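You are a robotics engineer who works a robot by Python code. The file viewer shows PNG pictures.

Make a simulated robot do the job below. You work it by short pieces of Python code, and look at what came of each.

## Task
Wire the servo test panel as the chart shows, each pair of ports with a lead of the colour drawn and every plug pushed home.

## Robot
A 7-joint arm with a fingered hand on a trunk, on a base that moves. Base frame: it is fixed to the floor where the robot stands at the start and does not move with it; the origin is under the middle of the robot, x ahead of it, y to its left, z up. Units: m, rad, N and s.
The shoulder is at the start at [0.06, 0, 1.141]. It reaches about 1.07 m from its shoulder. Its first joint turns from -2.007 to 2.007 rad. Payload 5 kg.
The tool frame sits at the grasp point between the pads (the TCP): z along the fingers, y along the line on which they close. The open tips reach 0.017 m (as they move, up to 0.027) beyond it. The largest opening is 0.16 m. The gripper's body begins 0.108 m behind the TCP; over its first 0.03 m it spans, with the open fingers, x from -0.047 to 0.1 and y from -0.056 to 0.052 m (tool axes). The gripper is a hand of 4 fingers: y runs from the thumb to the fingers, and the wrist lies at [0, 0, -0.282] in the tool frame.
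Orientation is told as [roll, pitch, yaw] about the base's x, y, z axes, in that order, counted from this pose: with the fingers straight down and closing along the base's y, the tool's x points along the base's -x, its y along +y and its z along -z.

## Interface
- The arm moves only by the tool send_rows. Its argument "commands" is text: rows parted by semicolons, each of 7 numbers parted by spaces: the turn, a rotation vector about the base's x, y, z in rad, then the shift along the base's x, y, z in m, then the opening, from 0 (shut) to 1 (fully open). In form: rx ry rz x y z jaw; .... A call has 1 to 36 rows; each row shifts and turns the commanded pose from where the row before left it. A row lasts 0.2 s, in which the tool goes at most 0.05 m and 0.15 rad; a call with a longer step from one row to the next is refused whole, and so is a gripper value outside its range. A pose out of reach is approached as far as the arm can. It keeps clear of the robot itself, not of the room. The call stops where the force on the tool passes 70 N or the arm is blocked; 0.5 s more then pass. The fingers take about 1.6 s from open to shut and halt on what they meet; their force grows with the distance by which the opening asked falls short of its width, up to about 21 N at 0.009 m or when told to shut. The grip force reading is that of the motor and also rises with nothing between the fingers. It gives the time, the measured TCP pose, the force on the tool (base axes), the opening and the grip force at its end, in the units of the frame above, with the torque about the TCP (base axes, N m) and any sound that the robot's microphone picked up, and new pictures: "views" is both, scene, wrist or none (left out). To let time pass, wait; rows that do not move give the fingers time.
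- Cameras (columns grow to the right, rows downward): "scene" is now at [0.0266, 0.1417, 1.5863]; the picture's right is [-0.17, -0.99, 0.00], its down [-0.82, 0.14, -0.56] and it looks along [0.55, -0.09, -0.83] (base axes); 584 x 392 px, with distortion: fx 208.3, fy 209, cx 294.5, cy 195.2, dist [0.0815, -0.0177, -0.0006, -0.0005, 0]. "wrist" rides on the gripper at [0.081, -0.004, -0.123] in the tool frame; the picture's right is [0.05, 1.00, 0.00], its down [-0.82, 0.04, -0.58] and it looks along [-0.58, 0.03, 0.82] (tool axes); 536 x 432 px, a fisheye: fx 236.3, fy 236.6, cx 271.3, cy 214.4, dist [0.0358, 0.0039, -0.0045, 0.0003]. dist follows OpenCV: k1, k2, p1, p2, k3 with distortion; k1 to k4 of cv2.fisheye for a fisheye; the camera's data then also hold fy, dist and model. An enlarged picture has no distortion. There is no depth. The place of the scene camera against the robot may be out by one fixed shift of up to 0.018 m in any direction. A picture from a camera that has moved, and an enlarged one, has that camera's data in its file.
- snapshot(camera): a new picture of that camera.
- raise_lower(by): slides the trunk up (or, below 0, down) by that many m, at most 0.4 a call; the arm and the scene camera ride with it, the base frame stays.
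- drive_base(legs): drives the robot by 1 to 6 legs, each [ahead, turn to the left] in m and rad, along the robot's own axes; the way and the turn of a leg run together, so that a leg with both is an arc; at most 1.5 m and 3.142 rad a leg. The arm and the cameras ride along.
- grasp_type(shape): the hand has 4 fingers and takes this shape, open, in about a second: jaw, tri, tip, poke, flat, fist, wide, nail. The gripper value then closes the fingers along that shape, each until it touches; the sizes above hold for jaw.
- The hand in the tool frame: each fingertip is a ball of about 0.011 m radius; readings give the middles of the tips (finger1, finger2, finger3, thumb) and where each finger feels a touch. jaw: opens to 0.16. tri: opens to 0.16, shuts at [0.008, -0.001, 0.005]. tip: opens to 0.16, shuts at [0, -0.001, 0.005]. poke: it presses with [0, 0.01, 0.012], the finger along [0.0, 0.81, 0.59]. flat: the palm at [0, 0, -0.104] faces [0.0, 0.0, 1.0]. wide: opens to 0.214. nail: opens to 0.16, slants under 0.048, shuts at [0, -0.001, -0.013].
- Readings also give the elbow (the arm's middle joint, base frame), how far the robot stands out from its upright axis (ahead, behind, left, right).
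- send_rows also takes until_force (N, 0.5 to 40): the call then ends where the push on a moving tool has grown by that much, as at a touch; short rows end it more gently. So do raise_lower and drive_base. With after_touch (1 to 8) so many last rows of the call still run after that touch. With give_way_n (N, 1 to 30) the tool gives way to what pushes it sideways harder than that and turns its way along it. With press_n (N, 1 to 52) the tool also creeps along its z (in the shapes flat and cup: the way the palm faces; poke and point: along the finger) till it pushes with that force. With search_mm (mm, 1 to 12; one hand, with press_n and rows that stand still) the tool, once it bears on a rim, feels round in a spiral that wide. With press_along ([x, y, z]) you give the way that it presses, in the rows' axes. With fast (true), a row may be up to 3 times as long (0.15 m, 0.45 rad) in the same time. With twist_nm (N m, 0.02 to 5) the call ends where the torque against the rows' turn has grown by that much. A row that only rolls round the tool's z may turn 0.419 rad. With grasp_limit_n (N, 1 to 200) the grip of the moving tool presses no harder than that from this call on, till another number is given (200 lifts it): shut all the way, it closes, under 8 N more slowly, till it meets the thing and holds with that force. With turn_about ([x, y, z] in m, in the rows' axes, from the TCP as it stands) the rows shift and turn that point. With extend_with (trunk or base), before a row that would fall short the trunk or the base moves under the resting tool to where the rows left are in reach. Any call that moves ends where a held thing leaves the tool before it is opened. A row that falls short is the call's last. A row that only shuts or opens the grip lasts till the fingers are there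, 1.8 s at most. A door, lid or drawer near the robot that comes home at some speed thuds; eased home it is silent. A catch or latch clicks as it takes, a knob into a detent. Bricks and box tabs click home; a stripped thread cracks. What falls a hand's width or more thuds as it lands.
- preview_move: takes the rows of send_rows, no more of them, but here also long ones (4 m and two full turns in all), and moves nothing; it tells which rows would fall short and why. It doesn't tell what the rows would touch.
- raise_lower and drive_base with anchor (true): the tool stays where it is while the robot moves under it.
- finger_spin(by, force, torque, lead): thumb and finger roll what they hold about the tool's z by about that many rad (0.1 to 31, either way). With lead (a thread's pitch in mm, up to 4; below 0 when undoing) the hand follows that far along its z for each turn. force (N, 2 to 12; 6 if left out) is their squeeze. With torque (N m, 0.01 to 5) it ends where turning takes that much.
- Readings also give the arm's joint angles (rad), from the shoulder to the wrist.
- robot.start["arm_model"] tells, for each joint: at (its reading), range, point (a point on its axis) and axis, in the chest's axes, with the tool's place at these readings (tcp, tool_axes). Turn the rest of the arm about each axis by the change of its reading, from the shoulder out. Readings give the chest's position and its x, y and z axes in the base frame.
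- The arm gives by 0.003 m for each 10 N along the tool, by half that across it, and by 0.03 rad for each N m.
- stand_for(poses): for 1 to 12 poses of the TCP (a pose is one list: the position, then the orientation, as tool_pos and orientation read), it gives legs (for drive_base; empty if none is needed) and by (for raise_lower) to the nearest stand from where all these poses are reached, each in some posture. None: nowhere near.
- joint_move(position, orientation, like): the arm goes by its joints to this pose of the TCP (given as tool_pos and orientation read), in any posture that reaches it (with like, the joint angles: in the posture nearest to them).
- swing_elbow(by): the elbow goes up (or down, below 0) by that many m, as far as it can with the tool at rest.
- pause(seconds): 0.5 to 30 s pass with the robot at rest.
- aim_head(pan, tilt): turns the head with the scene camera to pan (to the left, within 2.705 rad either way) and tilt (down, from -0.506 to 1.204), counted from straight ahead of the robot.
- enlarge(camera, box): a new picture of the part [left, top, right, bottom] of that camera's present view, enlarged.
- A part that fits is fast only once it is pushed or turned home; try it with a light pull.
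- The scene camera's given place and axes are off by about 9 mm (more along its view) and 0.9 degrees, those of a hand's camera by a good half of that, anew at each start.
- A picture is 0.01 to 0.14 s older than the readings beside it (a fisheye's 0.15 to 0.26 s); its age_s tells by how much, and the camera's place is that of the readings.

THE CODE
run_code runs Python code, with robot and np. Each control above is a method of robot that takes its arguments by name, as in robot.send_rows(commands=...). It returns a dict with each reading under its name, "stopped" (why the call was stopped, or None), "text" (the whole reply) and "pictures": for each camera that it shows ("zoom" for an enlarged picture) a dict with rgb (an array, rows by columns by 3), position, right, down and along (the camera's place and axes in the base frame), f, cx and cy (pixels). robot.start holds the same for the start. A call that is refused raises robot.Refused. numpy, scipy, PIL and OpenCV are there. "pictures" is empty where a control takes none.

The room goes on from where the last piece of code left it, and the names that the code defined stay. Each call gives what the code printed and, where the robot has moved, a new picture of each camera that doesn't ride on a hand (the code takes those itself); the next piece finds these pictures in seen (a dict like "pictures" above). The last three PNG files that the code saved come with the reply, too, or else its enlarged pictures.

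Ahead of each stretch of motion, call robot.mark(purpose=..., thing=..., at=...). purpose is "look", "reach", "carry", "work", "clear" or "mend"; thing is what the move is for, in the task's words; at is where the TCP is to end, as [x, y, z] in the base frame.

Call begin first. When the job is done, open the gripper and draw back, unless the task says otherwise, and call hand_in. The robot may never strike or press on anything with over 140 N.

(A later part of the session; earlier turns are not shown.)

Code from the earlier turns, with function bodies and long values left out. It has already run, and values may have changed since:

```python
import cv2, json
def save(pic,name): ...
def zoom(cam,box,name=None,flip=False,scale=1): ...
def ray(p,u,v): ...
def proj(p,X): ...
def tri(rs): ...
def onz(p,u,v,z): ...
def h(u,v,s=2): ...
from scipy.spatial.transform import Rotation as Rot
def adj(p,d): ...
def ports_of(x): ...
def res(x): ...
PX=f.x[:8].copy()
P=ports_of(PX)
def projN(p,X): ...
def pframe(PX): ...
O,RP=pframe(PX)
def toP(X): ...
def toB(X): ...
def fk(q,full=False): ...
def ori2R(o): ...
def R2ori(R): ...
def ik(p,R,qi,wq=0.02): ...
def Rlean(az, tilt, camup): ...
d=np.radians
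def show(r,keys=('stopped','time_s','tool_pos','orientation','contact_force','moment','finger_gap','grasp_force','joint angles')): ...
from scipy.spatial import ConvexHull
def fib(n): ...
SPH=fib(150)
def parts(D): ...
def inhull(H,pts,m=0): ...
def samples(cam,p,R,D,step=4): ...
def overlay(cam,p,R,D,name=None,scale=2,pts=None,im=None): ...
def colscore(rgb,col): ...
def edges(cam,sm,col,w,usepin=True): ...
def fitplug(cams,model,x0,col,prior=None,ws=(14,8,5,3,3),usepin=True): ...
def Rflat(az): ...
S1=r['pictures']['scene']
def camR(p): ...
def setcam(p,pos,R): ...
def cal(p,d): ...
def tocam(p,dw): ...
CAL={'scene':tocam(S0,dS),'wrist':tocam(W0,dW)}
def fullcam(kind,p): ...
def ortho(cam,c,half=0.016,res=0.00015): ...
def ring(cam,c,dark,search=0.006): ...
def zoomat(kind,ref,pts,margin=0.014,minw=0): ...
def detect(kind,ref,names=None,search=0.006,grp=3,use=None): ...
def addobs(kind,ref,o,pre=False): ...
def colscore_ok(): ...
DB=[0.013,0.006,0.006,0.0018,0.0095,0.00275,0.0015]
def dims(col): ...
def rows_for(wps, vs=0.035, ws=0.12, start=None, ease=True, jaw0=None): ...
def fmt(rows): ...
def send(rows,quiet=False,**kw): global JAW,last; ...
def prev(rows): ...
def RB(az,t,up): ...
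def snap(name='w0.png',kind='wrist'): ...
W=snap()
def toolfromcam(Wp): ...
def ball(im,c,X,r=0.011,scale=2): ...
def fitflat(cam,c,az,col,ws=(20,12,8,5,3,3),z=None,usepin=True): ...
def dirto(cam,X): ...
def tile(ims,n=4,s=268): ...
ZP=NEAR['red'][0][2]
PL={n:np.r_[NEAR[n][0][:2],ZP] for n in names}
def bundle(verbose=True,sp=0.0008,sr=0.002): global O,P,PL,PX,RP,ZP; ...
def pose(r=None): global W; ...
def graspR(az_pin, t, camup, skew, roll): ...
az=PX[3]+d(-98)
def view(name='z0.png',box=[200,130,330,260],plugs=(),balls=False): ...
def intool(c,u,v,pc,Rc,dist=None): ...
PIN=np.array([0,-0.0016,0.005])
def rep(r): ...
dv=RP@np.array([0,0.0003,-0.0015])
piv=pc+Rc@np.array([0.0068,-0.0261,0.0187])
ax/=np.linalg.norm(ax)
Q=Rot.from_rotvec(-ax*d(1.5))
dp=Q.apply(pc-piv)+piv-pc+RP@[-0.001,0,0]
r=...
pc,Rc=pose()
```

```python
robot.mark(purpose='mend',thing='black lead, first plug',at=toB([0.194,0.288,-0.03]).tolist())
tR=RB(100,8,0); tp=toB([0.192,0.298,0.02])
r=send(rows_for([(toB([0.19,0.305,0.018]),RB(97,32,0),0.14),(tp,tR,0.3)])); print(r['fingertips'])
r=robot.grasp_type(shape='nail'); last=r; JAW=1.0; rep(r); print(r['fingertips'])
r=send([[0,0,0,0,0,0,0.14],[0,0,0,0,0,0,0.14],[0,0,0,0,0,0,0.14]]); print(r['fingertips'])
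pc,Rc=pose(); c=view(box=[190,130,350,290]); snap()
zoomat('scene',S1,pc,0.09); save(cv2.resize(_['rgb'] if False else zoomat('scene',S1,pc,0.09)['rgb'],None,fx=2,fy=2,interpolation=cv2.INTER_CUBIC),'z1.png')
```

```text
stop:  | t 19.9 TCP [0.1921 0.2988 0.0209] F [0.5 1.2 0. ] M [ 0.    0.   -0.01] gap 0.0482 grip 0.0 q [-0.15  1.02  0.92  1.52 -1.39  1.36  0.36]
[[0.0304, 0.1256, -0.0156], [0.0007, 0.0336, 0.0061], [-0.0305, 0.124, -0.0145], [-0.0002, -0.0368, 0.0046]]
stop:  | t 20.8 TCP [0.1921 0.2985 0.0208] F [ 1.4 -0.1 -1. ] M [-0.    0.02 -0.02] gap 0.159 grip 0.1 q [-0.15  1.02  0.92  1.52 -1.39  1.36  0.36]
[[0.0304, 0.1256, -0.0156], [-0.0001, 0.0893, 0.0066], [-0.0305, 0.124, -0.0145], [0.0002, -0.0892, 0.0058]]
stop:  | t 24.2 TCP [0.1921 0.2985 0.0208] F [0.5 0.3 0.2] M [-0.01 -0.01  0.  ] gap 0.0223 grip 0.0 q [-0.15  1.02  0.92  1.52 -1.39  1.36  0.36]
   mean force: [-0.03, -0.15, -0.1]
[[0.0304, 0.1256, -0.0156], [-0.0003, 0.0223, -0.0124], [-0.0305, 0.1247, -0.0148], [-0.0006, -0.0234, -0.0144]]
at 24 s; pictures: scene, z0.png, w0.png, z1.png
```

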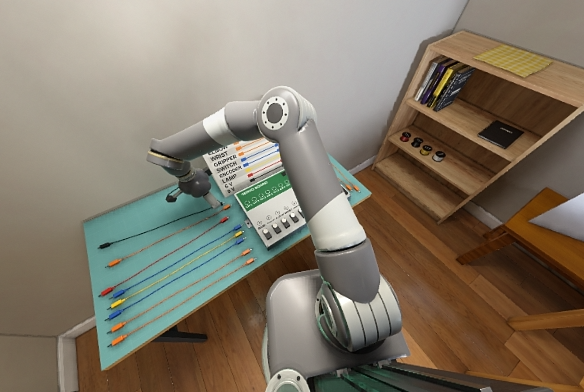

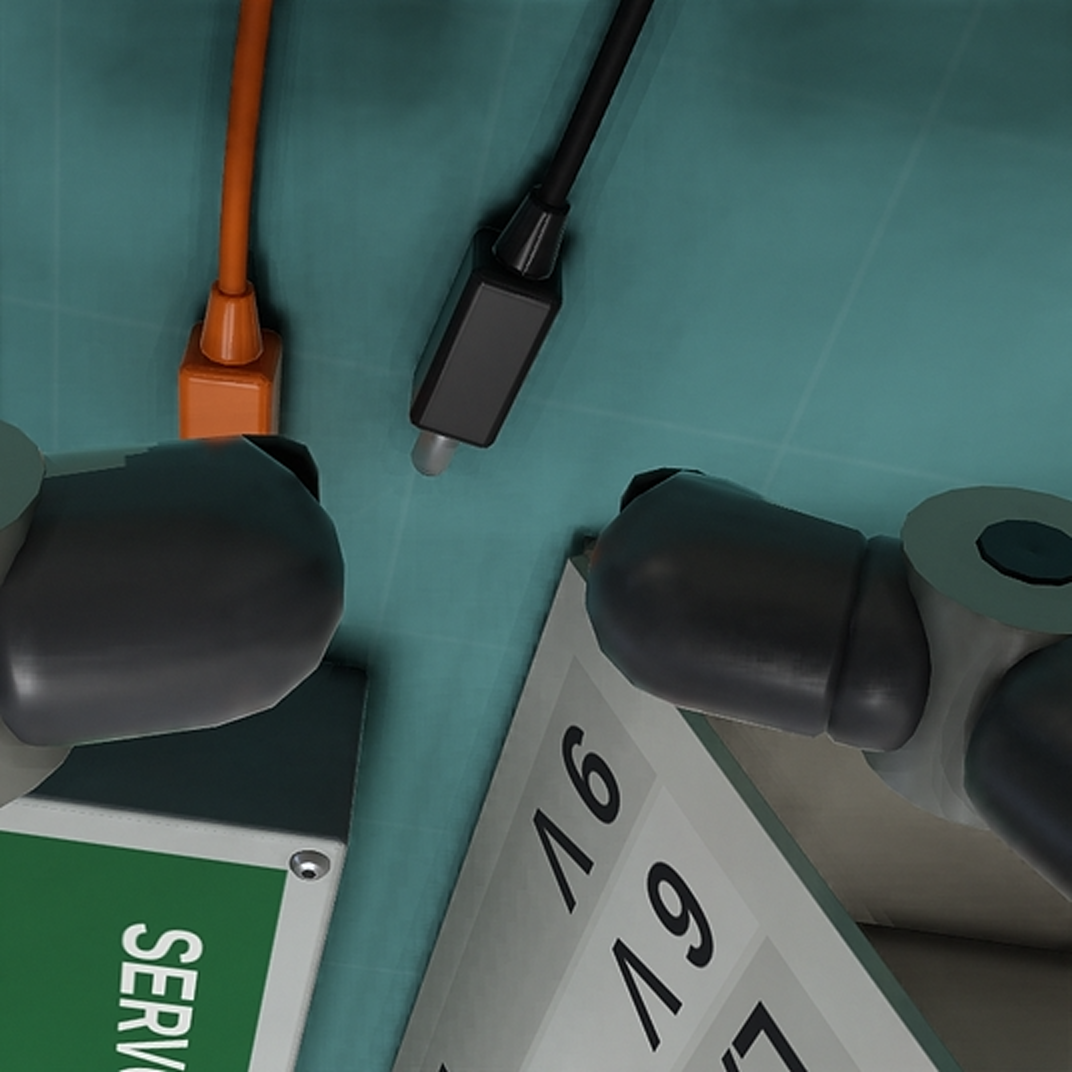

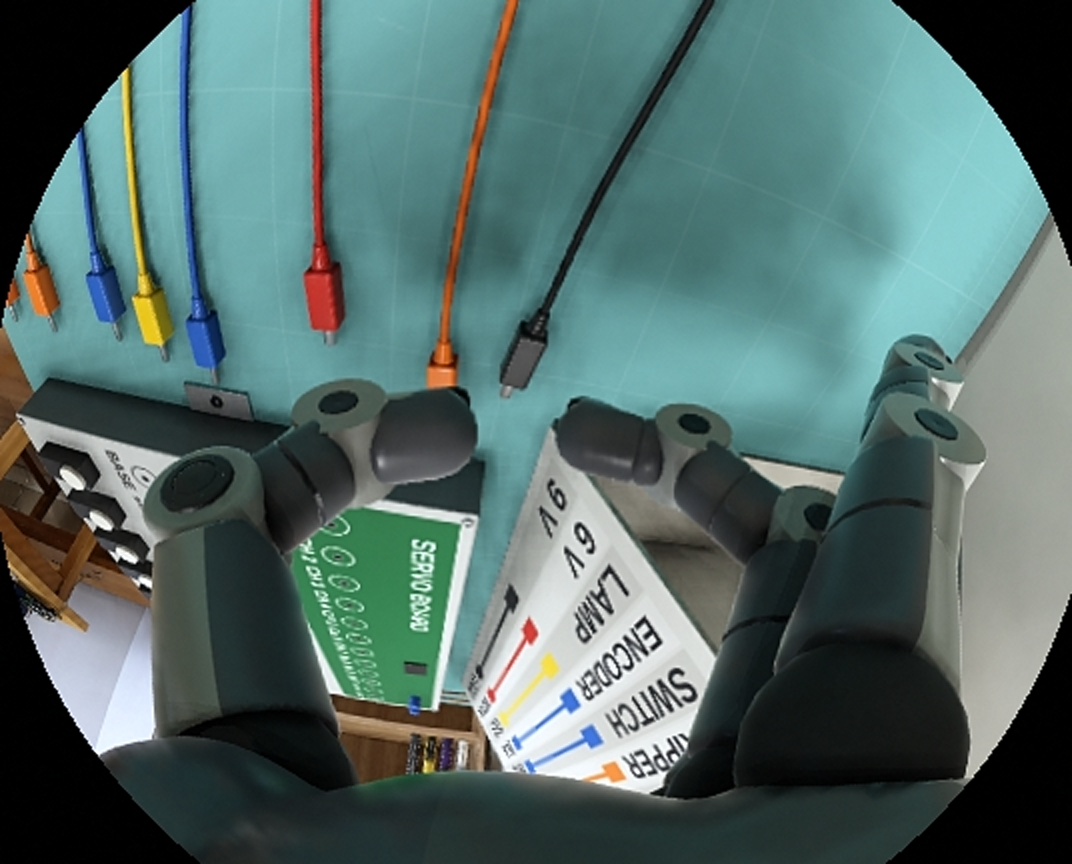

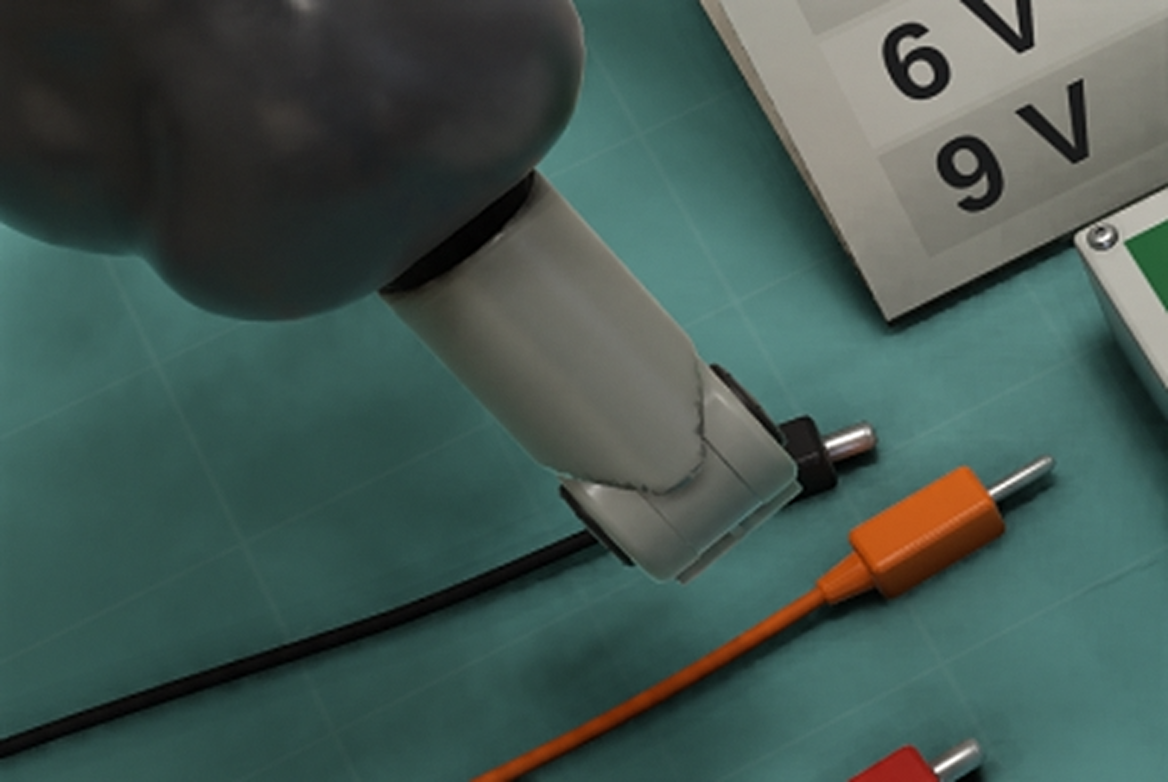

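```python
robot.mark(purpose='reach',thing='red lead, first plug',at=(PL['red']).tolist())
print('thumb edge',intool(c,344,580,pc,Rc,dist=0.131).round(4),'finger edge',intool(c,587,595,pc,Rc,dist=0.131).round(4))
PIN=np.array([0,-0.0006,-0.0134])
az=PX[3]+d(-86); a=np.array([np.cos(az),np.sin(az),0])
GR=graspR(az,0,0,0,2.5); gp=PL['red']-a*0.004+[0,0,0.0065]; GP=gp-GR@PIN
r=send(np.r_[rows_for([(GP+[0,0,0.045]+RP@[0.03,0,0],None,0.14),(GP+[0,0,0.018],GR,0.14)],vs=0.025),[[0,0,0,0,0,0,0.14]]])
pc,Rc=pose(); print('err',(pc-GP-[0,0,0.018]).round(4),Rot.from_matrix(Rc@GR.T).as_rotvec().round(4))
cam=cal(zoomat('wrist',W,PL['red'],0.022),CAL['wrist']); c_,az_,E,e=fitflat(cam,PL['red'],az,'red',ws=(30,20,12,8,5,3),usepin=False); print(toP(c_).round(4),np.degrees(az_-PX[3]).round(1),len(E),round(e,2))
c=view(box=[190,130,350,290],plugs=[(c_,Rflat(az_),DB)]); snap()
```

```text
thumb edge [-0.0002 -0.0137 -0.0141] finger edge [-0.0008  0.0079 -0.0139]
stop:  | t 25.9 TCP [ 0.1124  0.297  -0.0192] F [-1.   0.5 -0.2] M [-0.01 -0.01 -0.02] gap 0.0229 grip 0.1 q [ 0.04  0.99  1.    1.87 -1.4   1.08  0.73]
err [ 0.001  -0.0016 -0.0007] [-0.0043 -0.0016  0.0003]
[ 0.1106  0.2945 -0.0299] -85.0 196 0.39
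at 26 s; pictures: scene, z0.png, w0.png
```

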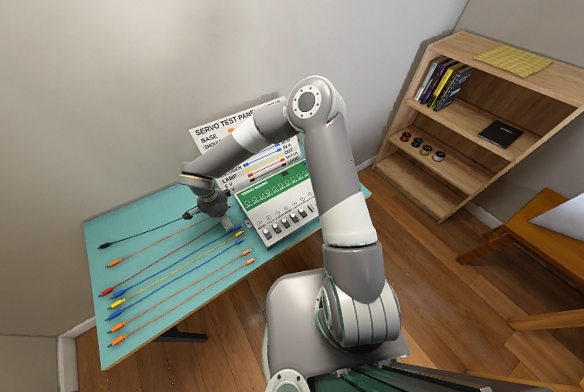

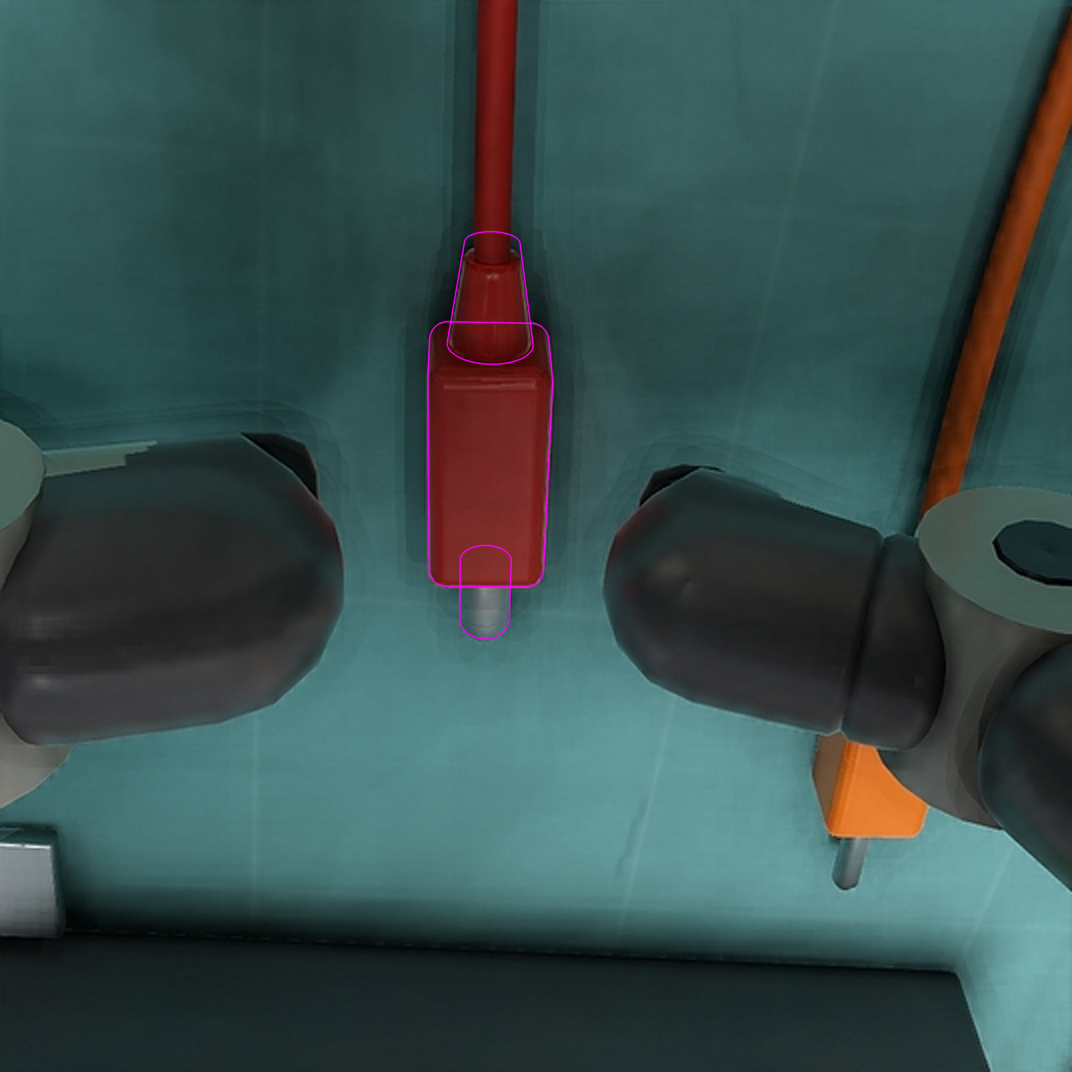

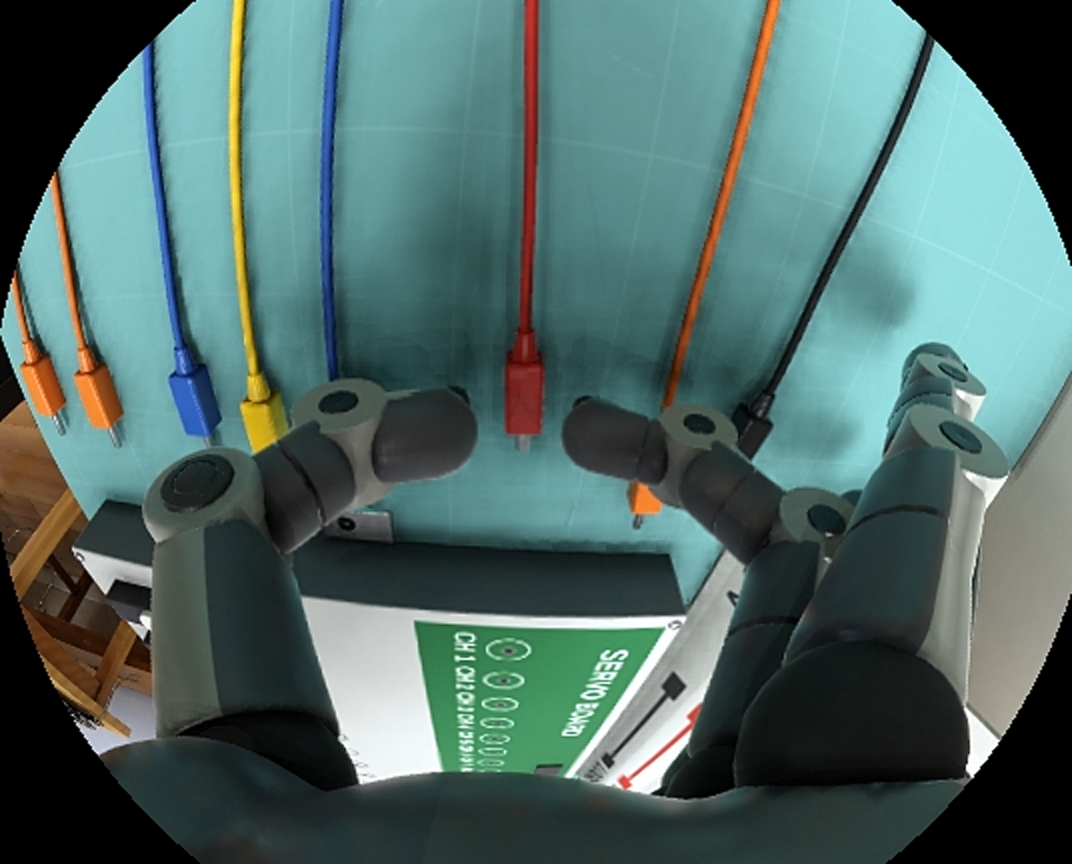

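```python
PIN=np.array([0,-0.0018,-0.0134])
gp=c_-a*0.004+[0,0,0.0065]; GP=gp-GR@PIN
rows=np.r_[rows_for([(GP+[0,0,0.004],GR,0.14)],vs=0.005,ease=False),[[0,0,0,0,0,-0.002,0.14]]*5]
r=send(rows,until_force=3.0)
pc,Rc=pose(); print('pinch height over table',((pc+Rc@PIN)[2]-(ZP-0.006)).round(4),(toP(pc+Rc@PIN)).round(4), r['fingertips'])
c=view('z1.png',box=[190,130,350,290],plugs=[(c_,Rflat(az_),DB)])
r=send([[0,0,0,0,0,0,0]]*3,grasp_limit_n=5,press_n=3)
pc,Rc=pose(); print('pinch height over table',((pc+Rc@PIN)[2]-(ZP-0.006)).round(4),(toP(pc+Rc@PIN)).round(4), r['fingertips'])
c=view(box=[215,160,305,250]); snap()
```

```text
stop: stopped in row 8: the force on the tool changed by as much as was aske | t 27.9 TCP [ 0.1128  0.2987 -0.0367] F [-0.7 -0.4  2. ] M [ 0.01  0.01 -0.01] gap 0.0227 grip 0.1 q [ 0.03  1.02  0.98  1.87 -1.42  1.04  0.75]
   touch: [-, -, -, [0.0007, -0.0243, -0.0019]]
pinch height over table 0.0138 [ 0.1104  0.2987 -0.0222] [[0.0304, 0.1256, -0.0156], [-0.0003, 0.0223, -0.0124], [-0.0305, 0.1247, -0.0148], [-0.0006, -0.0234, -0.0144]]
stop:  | t 30.1 TCP [ 0.1144  0.298  -0.0361] F [2.8 0.3 4.3] M [-0.   -0.47  0.03] gap 0.0082 grip 5.0 q [ 0.03  1.01  0.98  1.88 -1.44  1.02  0.78]
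   mean force: [1.91, -0.07, 4.6] | touch: [[0.0296, 0.1095, 0.0064], [0.0001, 0.0054, -0.0119], [-0.0303, 0.1074, 0.0061], [0.0002, -0.0074, -0.0142]]
pinch height over table 0.0134 [ 0.1118  0.2998 -0.0226] [[0.0301, 0.1104, -0.0028], [0.0006, 0.0129, -0.0124], [-0.0293, 0.1086, -0.0034], [0.0004, -0.0189, -0.0144]]
at 30 s; pictures: scene, z1.png, z0.png, w0.png
```

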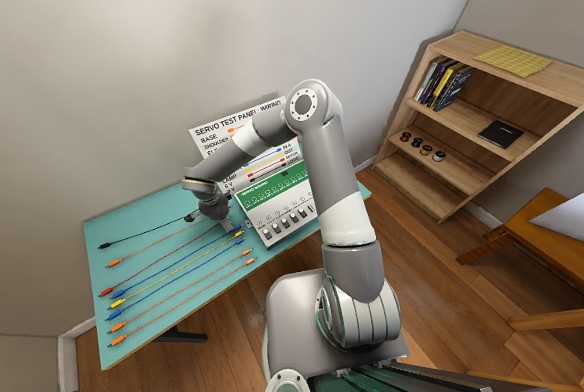

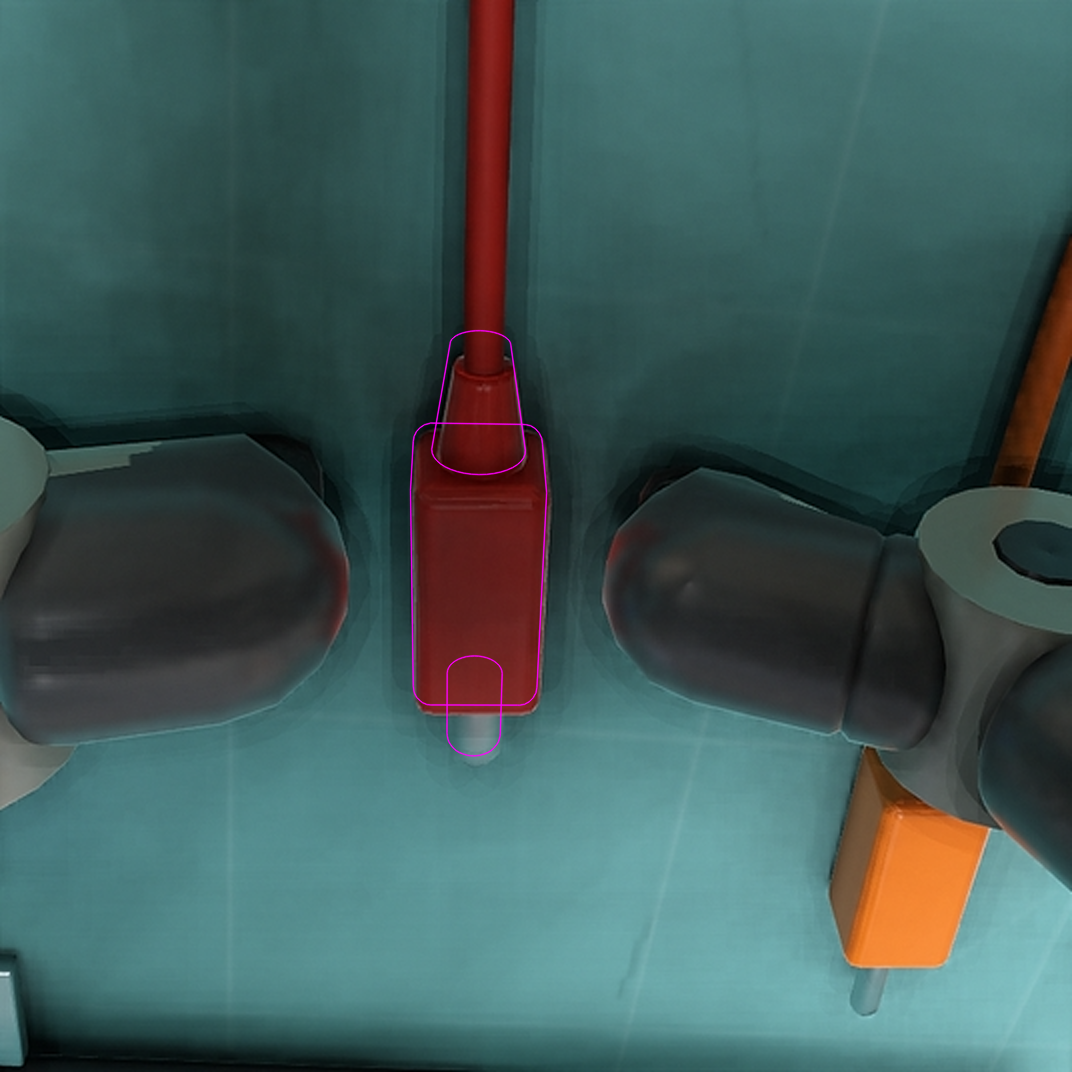

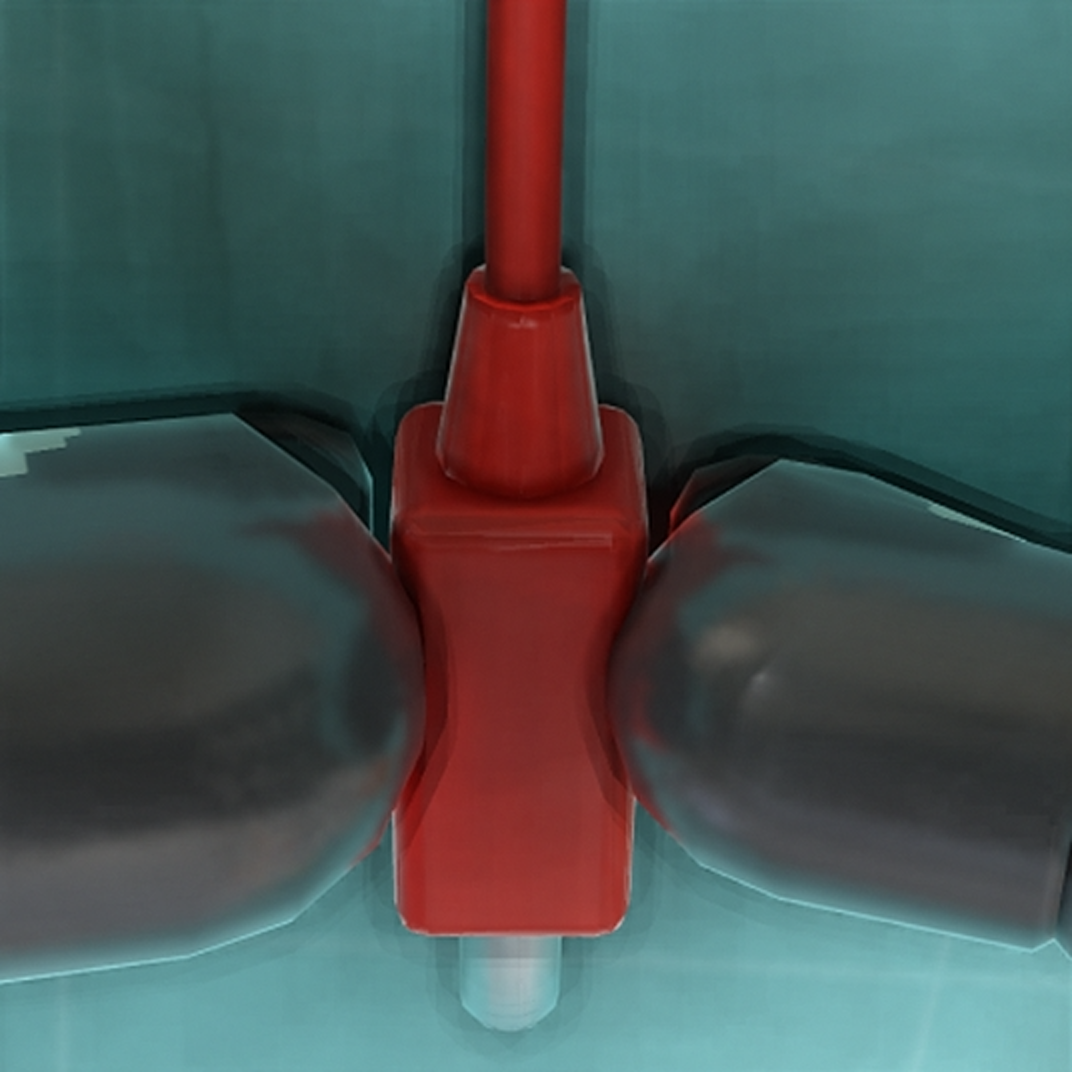

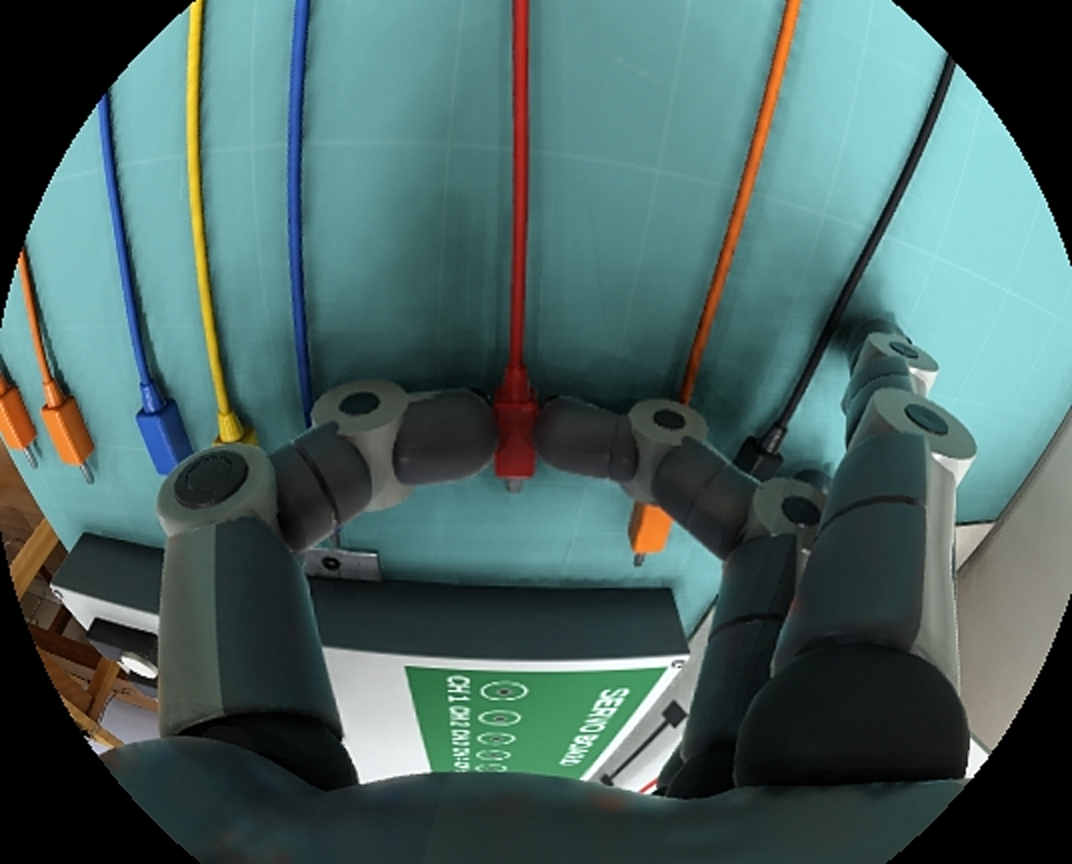

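```python
robot.mark(purpose='carry',thing='red lead, first plug',at=(P['6V']+[0,0,0.03]).tolist())
J=0.045
r=send([[0,0,0,0,0,0.004,J],[0,0,0,0,0,0.008,J],[0,0,0,*(RP@[-0.003,0,0.008]),J],[0,0,0,*(RP@[-0.006,0,0.010]),J],[0,0,0,*(RP@[-0.006,0,0.010]),J],[0,0,0,*(RP@[-0.003,0,0.005]),J],[0,0,0,0,0,0,J]])
pc,Rc=pose(); print(r['fingertips'])
c=view(box=[215,160,305,250]); snap()
```

```text
stop:  | t 31.8 TCP [0.0953 0.2989 0.0072] F [ 0.7 -0.5 -1.1] M [-0.01 -0.02  0.02] gap 0.0086 grip 2.7 q [ 0.08  0.92  1.04  1.93 -1.35  1.07  0.73]
   touch: [-, [0.0002, 0.0048, -0.0123], -, [0.0003, -0.0064, -0.0127]]
[[0.0301, 0.114, -0.0064], [0.0006, 0.0138, -0.0124], [-0.0299, 0.1123, -0.0052], [-0.0001, -0.0181, -0.0135]]
at 32 s; pictures: scene, z0.png, w0.png
```

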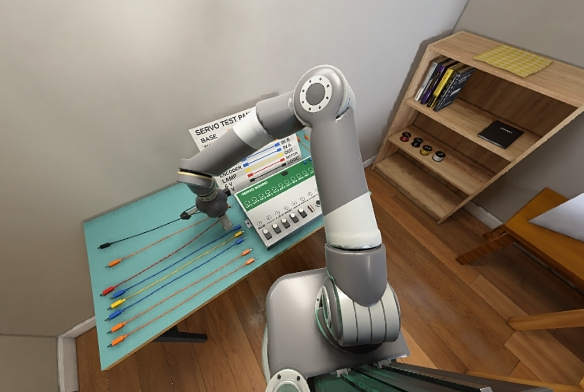

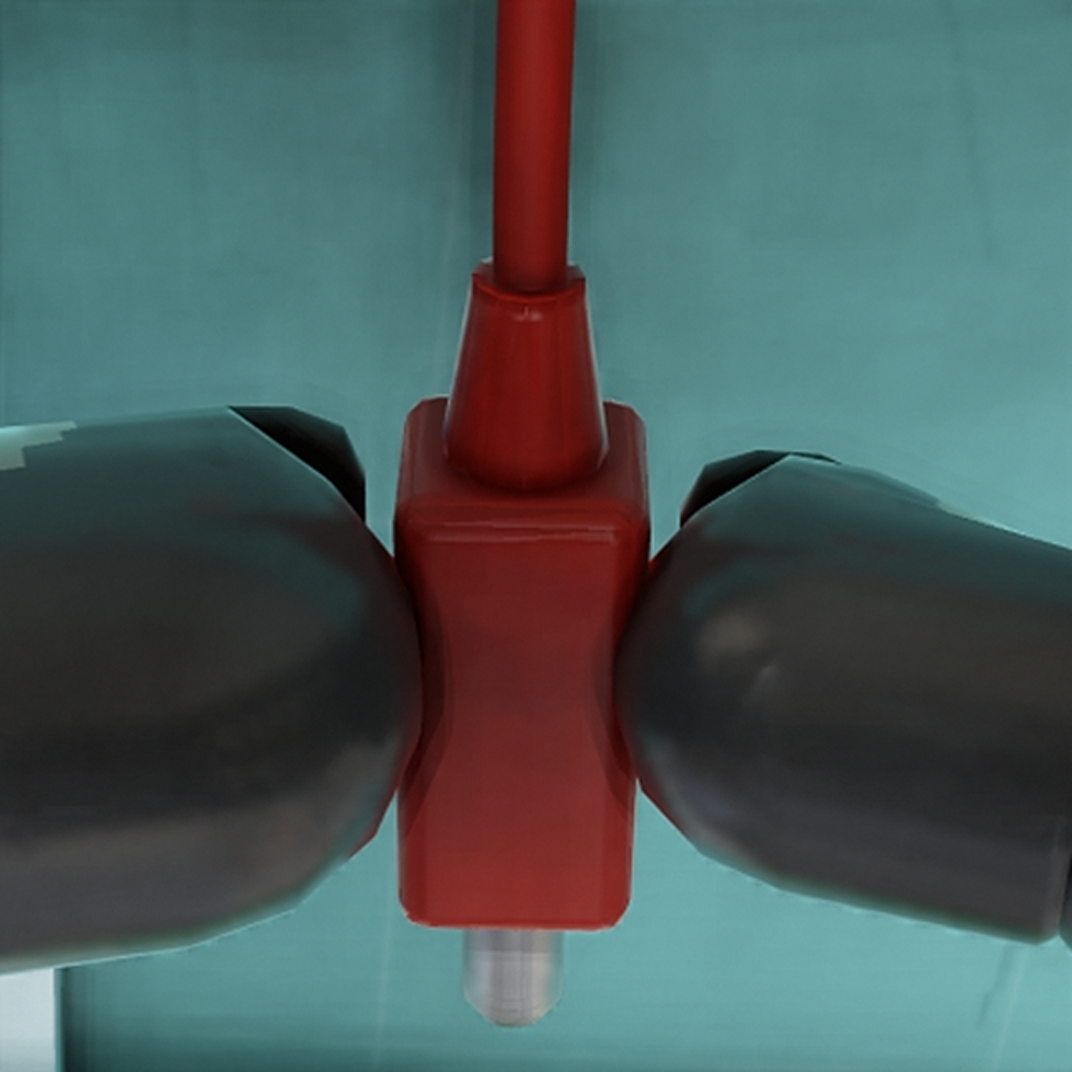

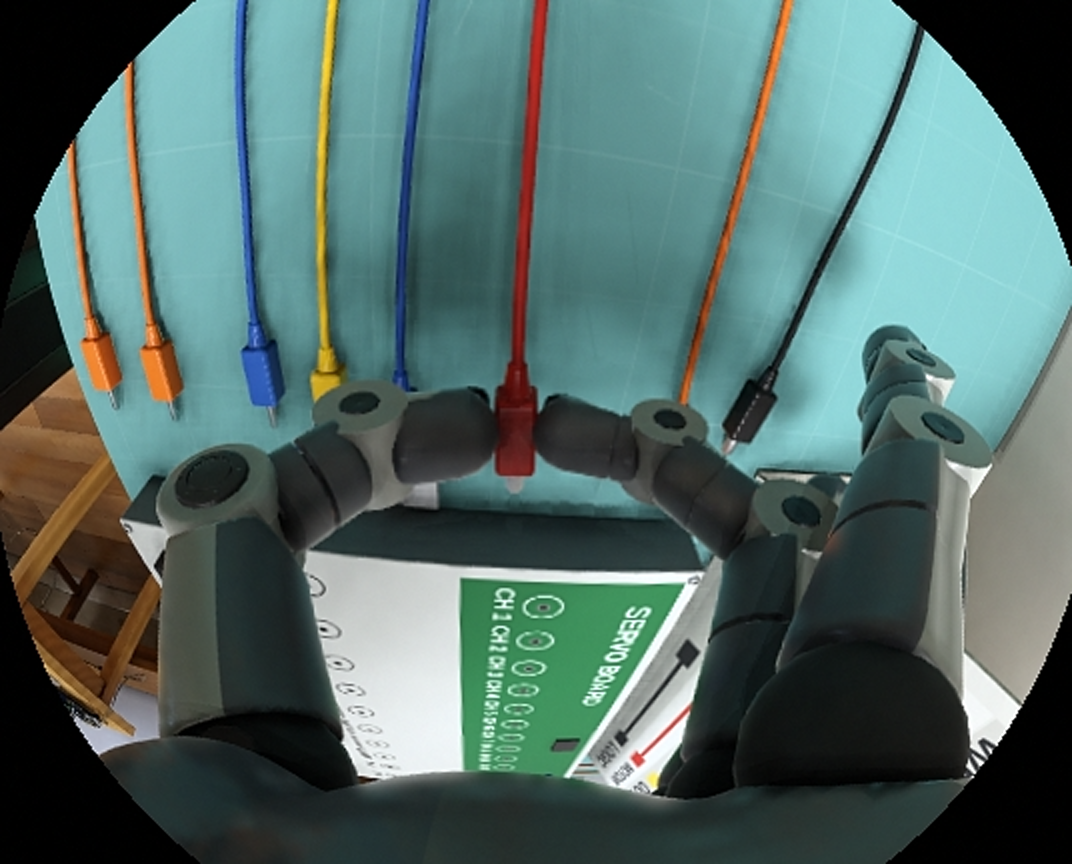

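```python
OCC=[]
_samples=samples
def samples(cam,p,R,D,step=4):
    out,uv,Hs=_samples(cam,p,R,D,step)
    for X in OCC:
        H=ConvexHull(projN(cam,X)); out=[s for s in out if not inhull(H,s[4][None],0)[0]]
    return out,uv,Hs
def fingerocc(pc,Rc,zt=-0.0134,r=0.0118):
    o=[]
    for sg,y0,dz in((1,0.0135,0.0008),(-1,-0.0175,-0.0008)):
        a=np.array([0,y0,zt+dz]); b=a+[0,sg*0.025,-0.010]; o.append(np.r_[a+SPH*r,b+SPH*r*1.1]@Rc.T+pc)
    return o
def inhand(x,sgn):
    # x: along (pinch behind the body's centre), side, off-axis offset, pivot angle, yaw, roll; sgn: pin toward sgn*x at pivot 0
    ph=x[3]; ax=np.array([sgn*np.cos(ph),0,np.sin(ph)]); up=np.array([sgn*np.sin(ph),0,-np.cos(ph)])
    R=np.stack([ax,np.cross(up,ax),up],1)@Rot.from_rotvec([x[5],0,x[4]]).as_matrix()
    return PIN+R@np.array([x[0],x[1],-x[2]]),R
def fithand(x0,col,sgn,name='z0.png',ws=(30,20,12,8,5,3),sd=(0.005,0.002,0.002,0.3,0.05,0.06),D=None,usepin=True,scene=False):
    global OCC
    pc,Rc=pose(); D=D or dims(col)
    def mdl(x): p,R=inhand(x,sgn); return pc+Rc@p,Rc@R,D
    p,R,_=mdl(x0); cam=cal(zoomat('wrist',W,[p+R[:,0]*0.02,p-R[:,0]*0.012],0.011),CAL['wrist'])
    OCC=fingerocc(pc,Rc,PIN[2]); x0=np.array(x0,float)
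    x,E,f=fitplug([cam],mdl,x0,col,prior=lambda x:(x-x0)/np.array(sd)*2,ws=ws,usepin=usepin); OCC=[]
    overlay(cam,*mdl(x),name=name,pts=[q for _,q in E[0]])
    print('in hand: behind %.1f side %.1f off %.1f mm; pivot %.1f yaw %.1f roll %.1f deg; n=%d rms=%.2f'%(*(x[:3]*1000),*np.degrees(x[3:]),len(E[0]),np.sqrt(np.mean(f.fun**2))))
    return x
XH=fithand([0.004,0,0.0065,0,0,0],'red',-1)
```

```text
in hand: behind 4.7 side -1.5 off 7.1 mm; pivot -1.4 yaw 0.4 roll -1.7 deg; n=145 rms=0.37
at 32 s; pictures: z0.png
```

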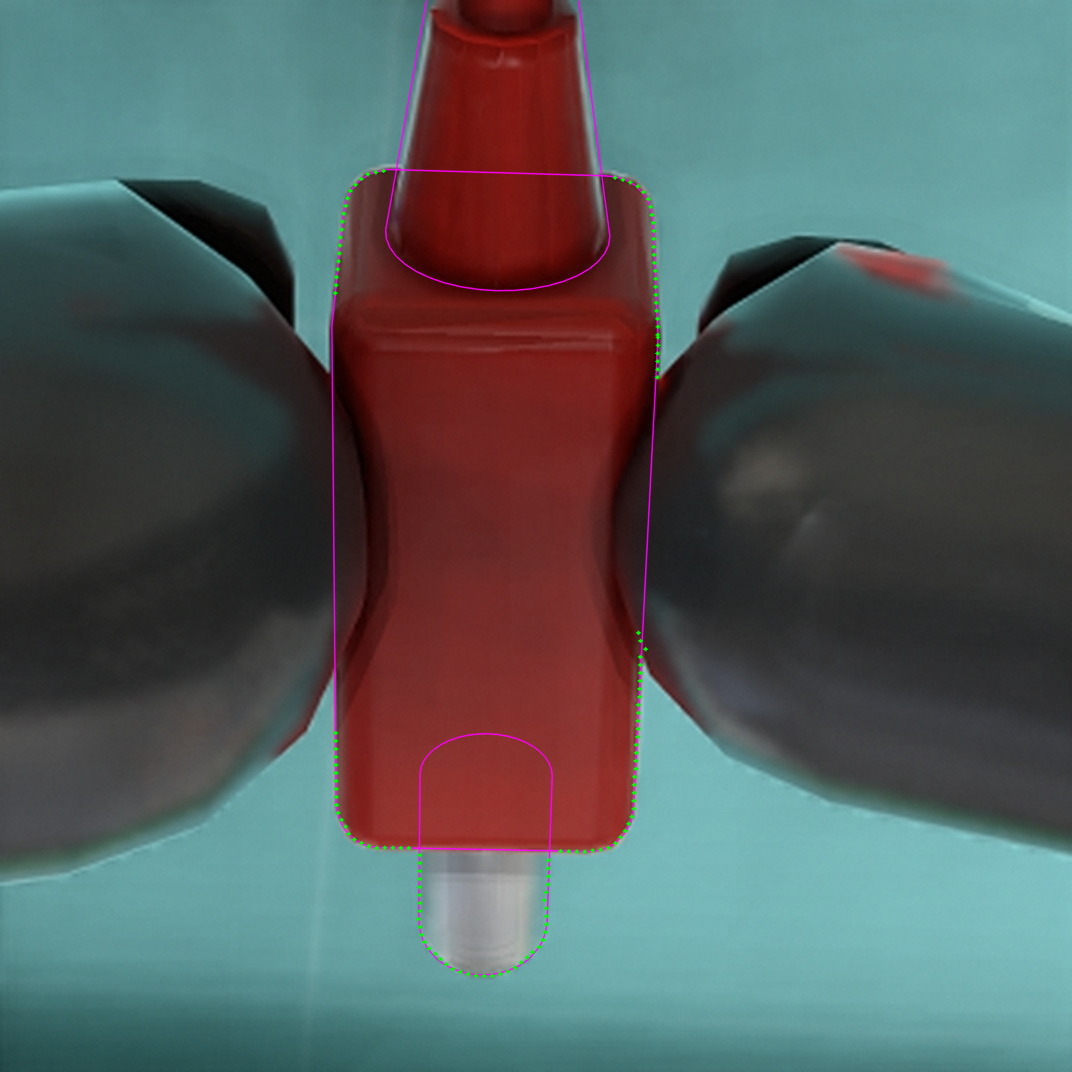

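```python
def tcp(pinch_panel,R): return toB(pinch_panel)-R@PIN
def Rtoe(head,t,gam):
    # pin toward -x of the tool, heading 'head' (deg, panel); hand leans toward the heading by t; finger side raised by gam
    R=RB(head,t,1); ax=np.cross(R[:,1],[0,0,1.]); return Rot.from_rotvec(ax*d(gam)).as_matrix()@R
robot.mark(purpose='carry',thing='red lead, first plug',at=(P['6V']+[0,0,0.03]).tolist())
R1,R2,R3=Rtoe(-88,5,2),Rtoe(-90,15,3),Rtoe(-90,25,5)
rows=rows_for([(tcp([0.088,0.24,0.10],R1),R1,0),(tcp([0.075,0.05,0.19],R2),R2,0),(tcp([0.05,-0.15,0.21],R3),R3,0)],vs=0.03,jaw0=0)
r=send(np.r_[rows,[[0]*7]],grasp_limit_n=6); print(r['fingertips'])
XH=fithand(XH,'red',-1); snap()
def sview(pts,m=0.03,name='z1.png'):
    z=zoomat('scene',S1,pts,m); save(cv2.resize(z['rgb'],None,fx=2,fy=2,interpolation=cv2.INTER_CUBIC),name); return cal(z,CAL['scene'])
S1=robot.snapshot(camera='scene')['pictures']['scene']
sc=sview(toB([[0,0.35,-0.03],[0.15,0.35,-0.03],[0.05,-0.2,0.25],[-0.05,-0.2,0]]))
```

```text
stop:  | t 36.0 TCP [ 0.051  -0.1454  0.1989] F [-0.1 -0.3 -0.2] M [-0.03 -0.    0.  ] gap 0.0074 grip 5.8 q [ 1.1   1.    1.35  1.51 -1.05  1.7  -0.74]
   touch: [-, [0.0003, 0.0047, -0.0117], -, [-0.0008, -0.0069, -0.014]]
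[[0.0297, 0.0953, 0.0043], [-0.0001, 0.0126, -0.0125], [-0.03, 0.0959, 0.0037], [-0.0001, -0.0181, -0.0135]]
in hand: behind 4.3 side -1.3 off 6.5 mm; pivot -3.5 yaw 0.5 roll -2.4 deg; n=123 rms=0.33
at 37 s; pictures: scene, z0.png, w0.png, z1.png
```

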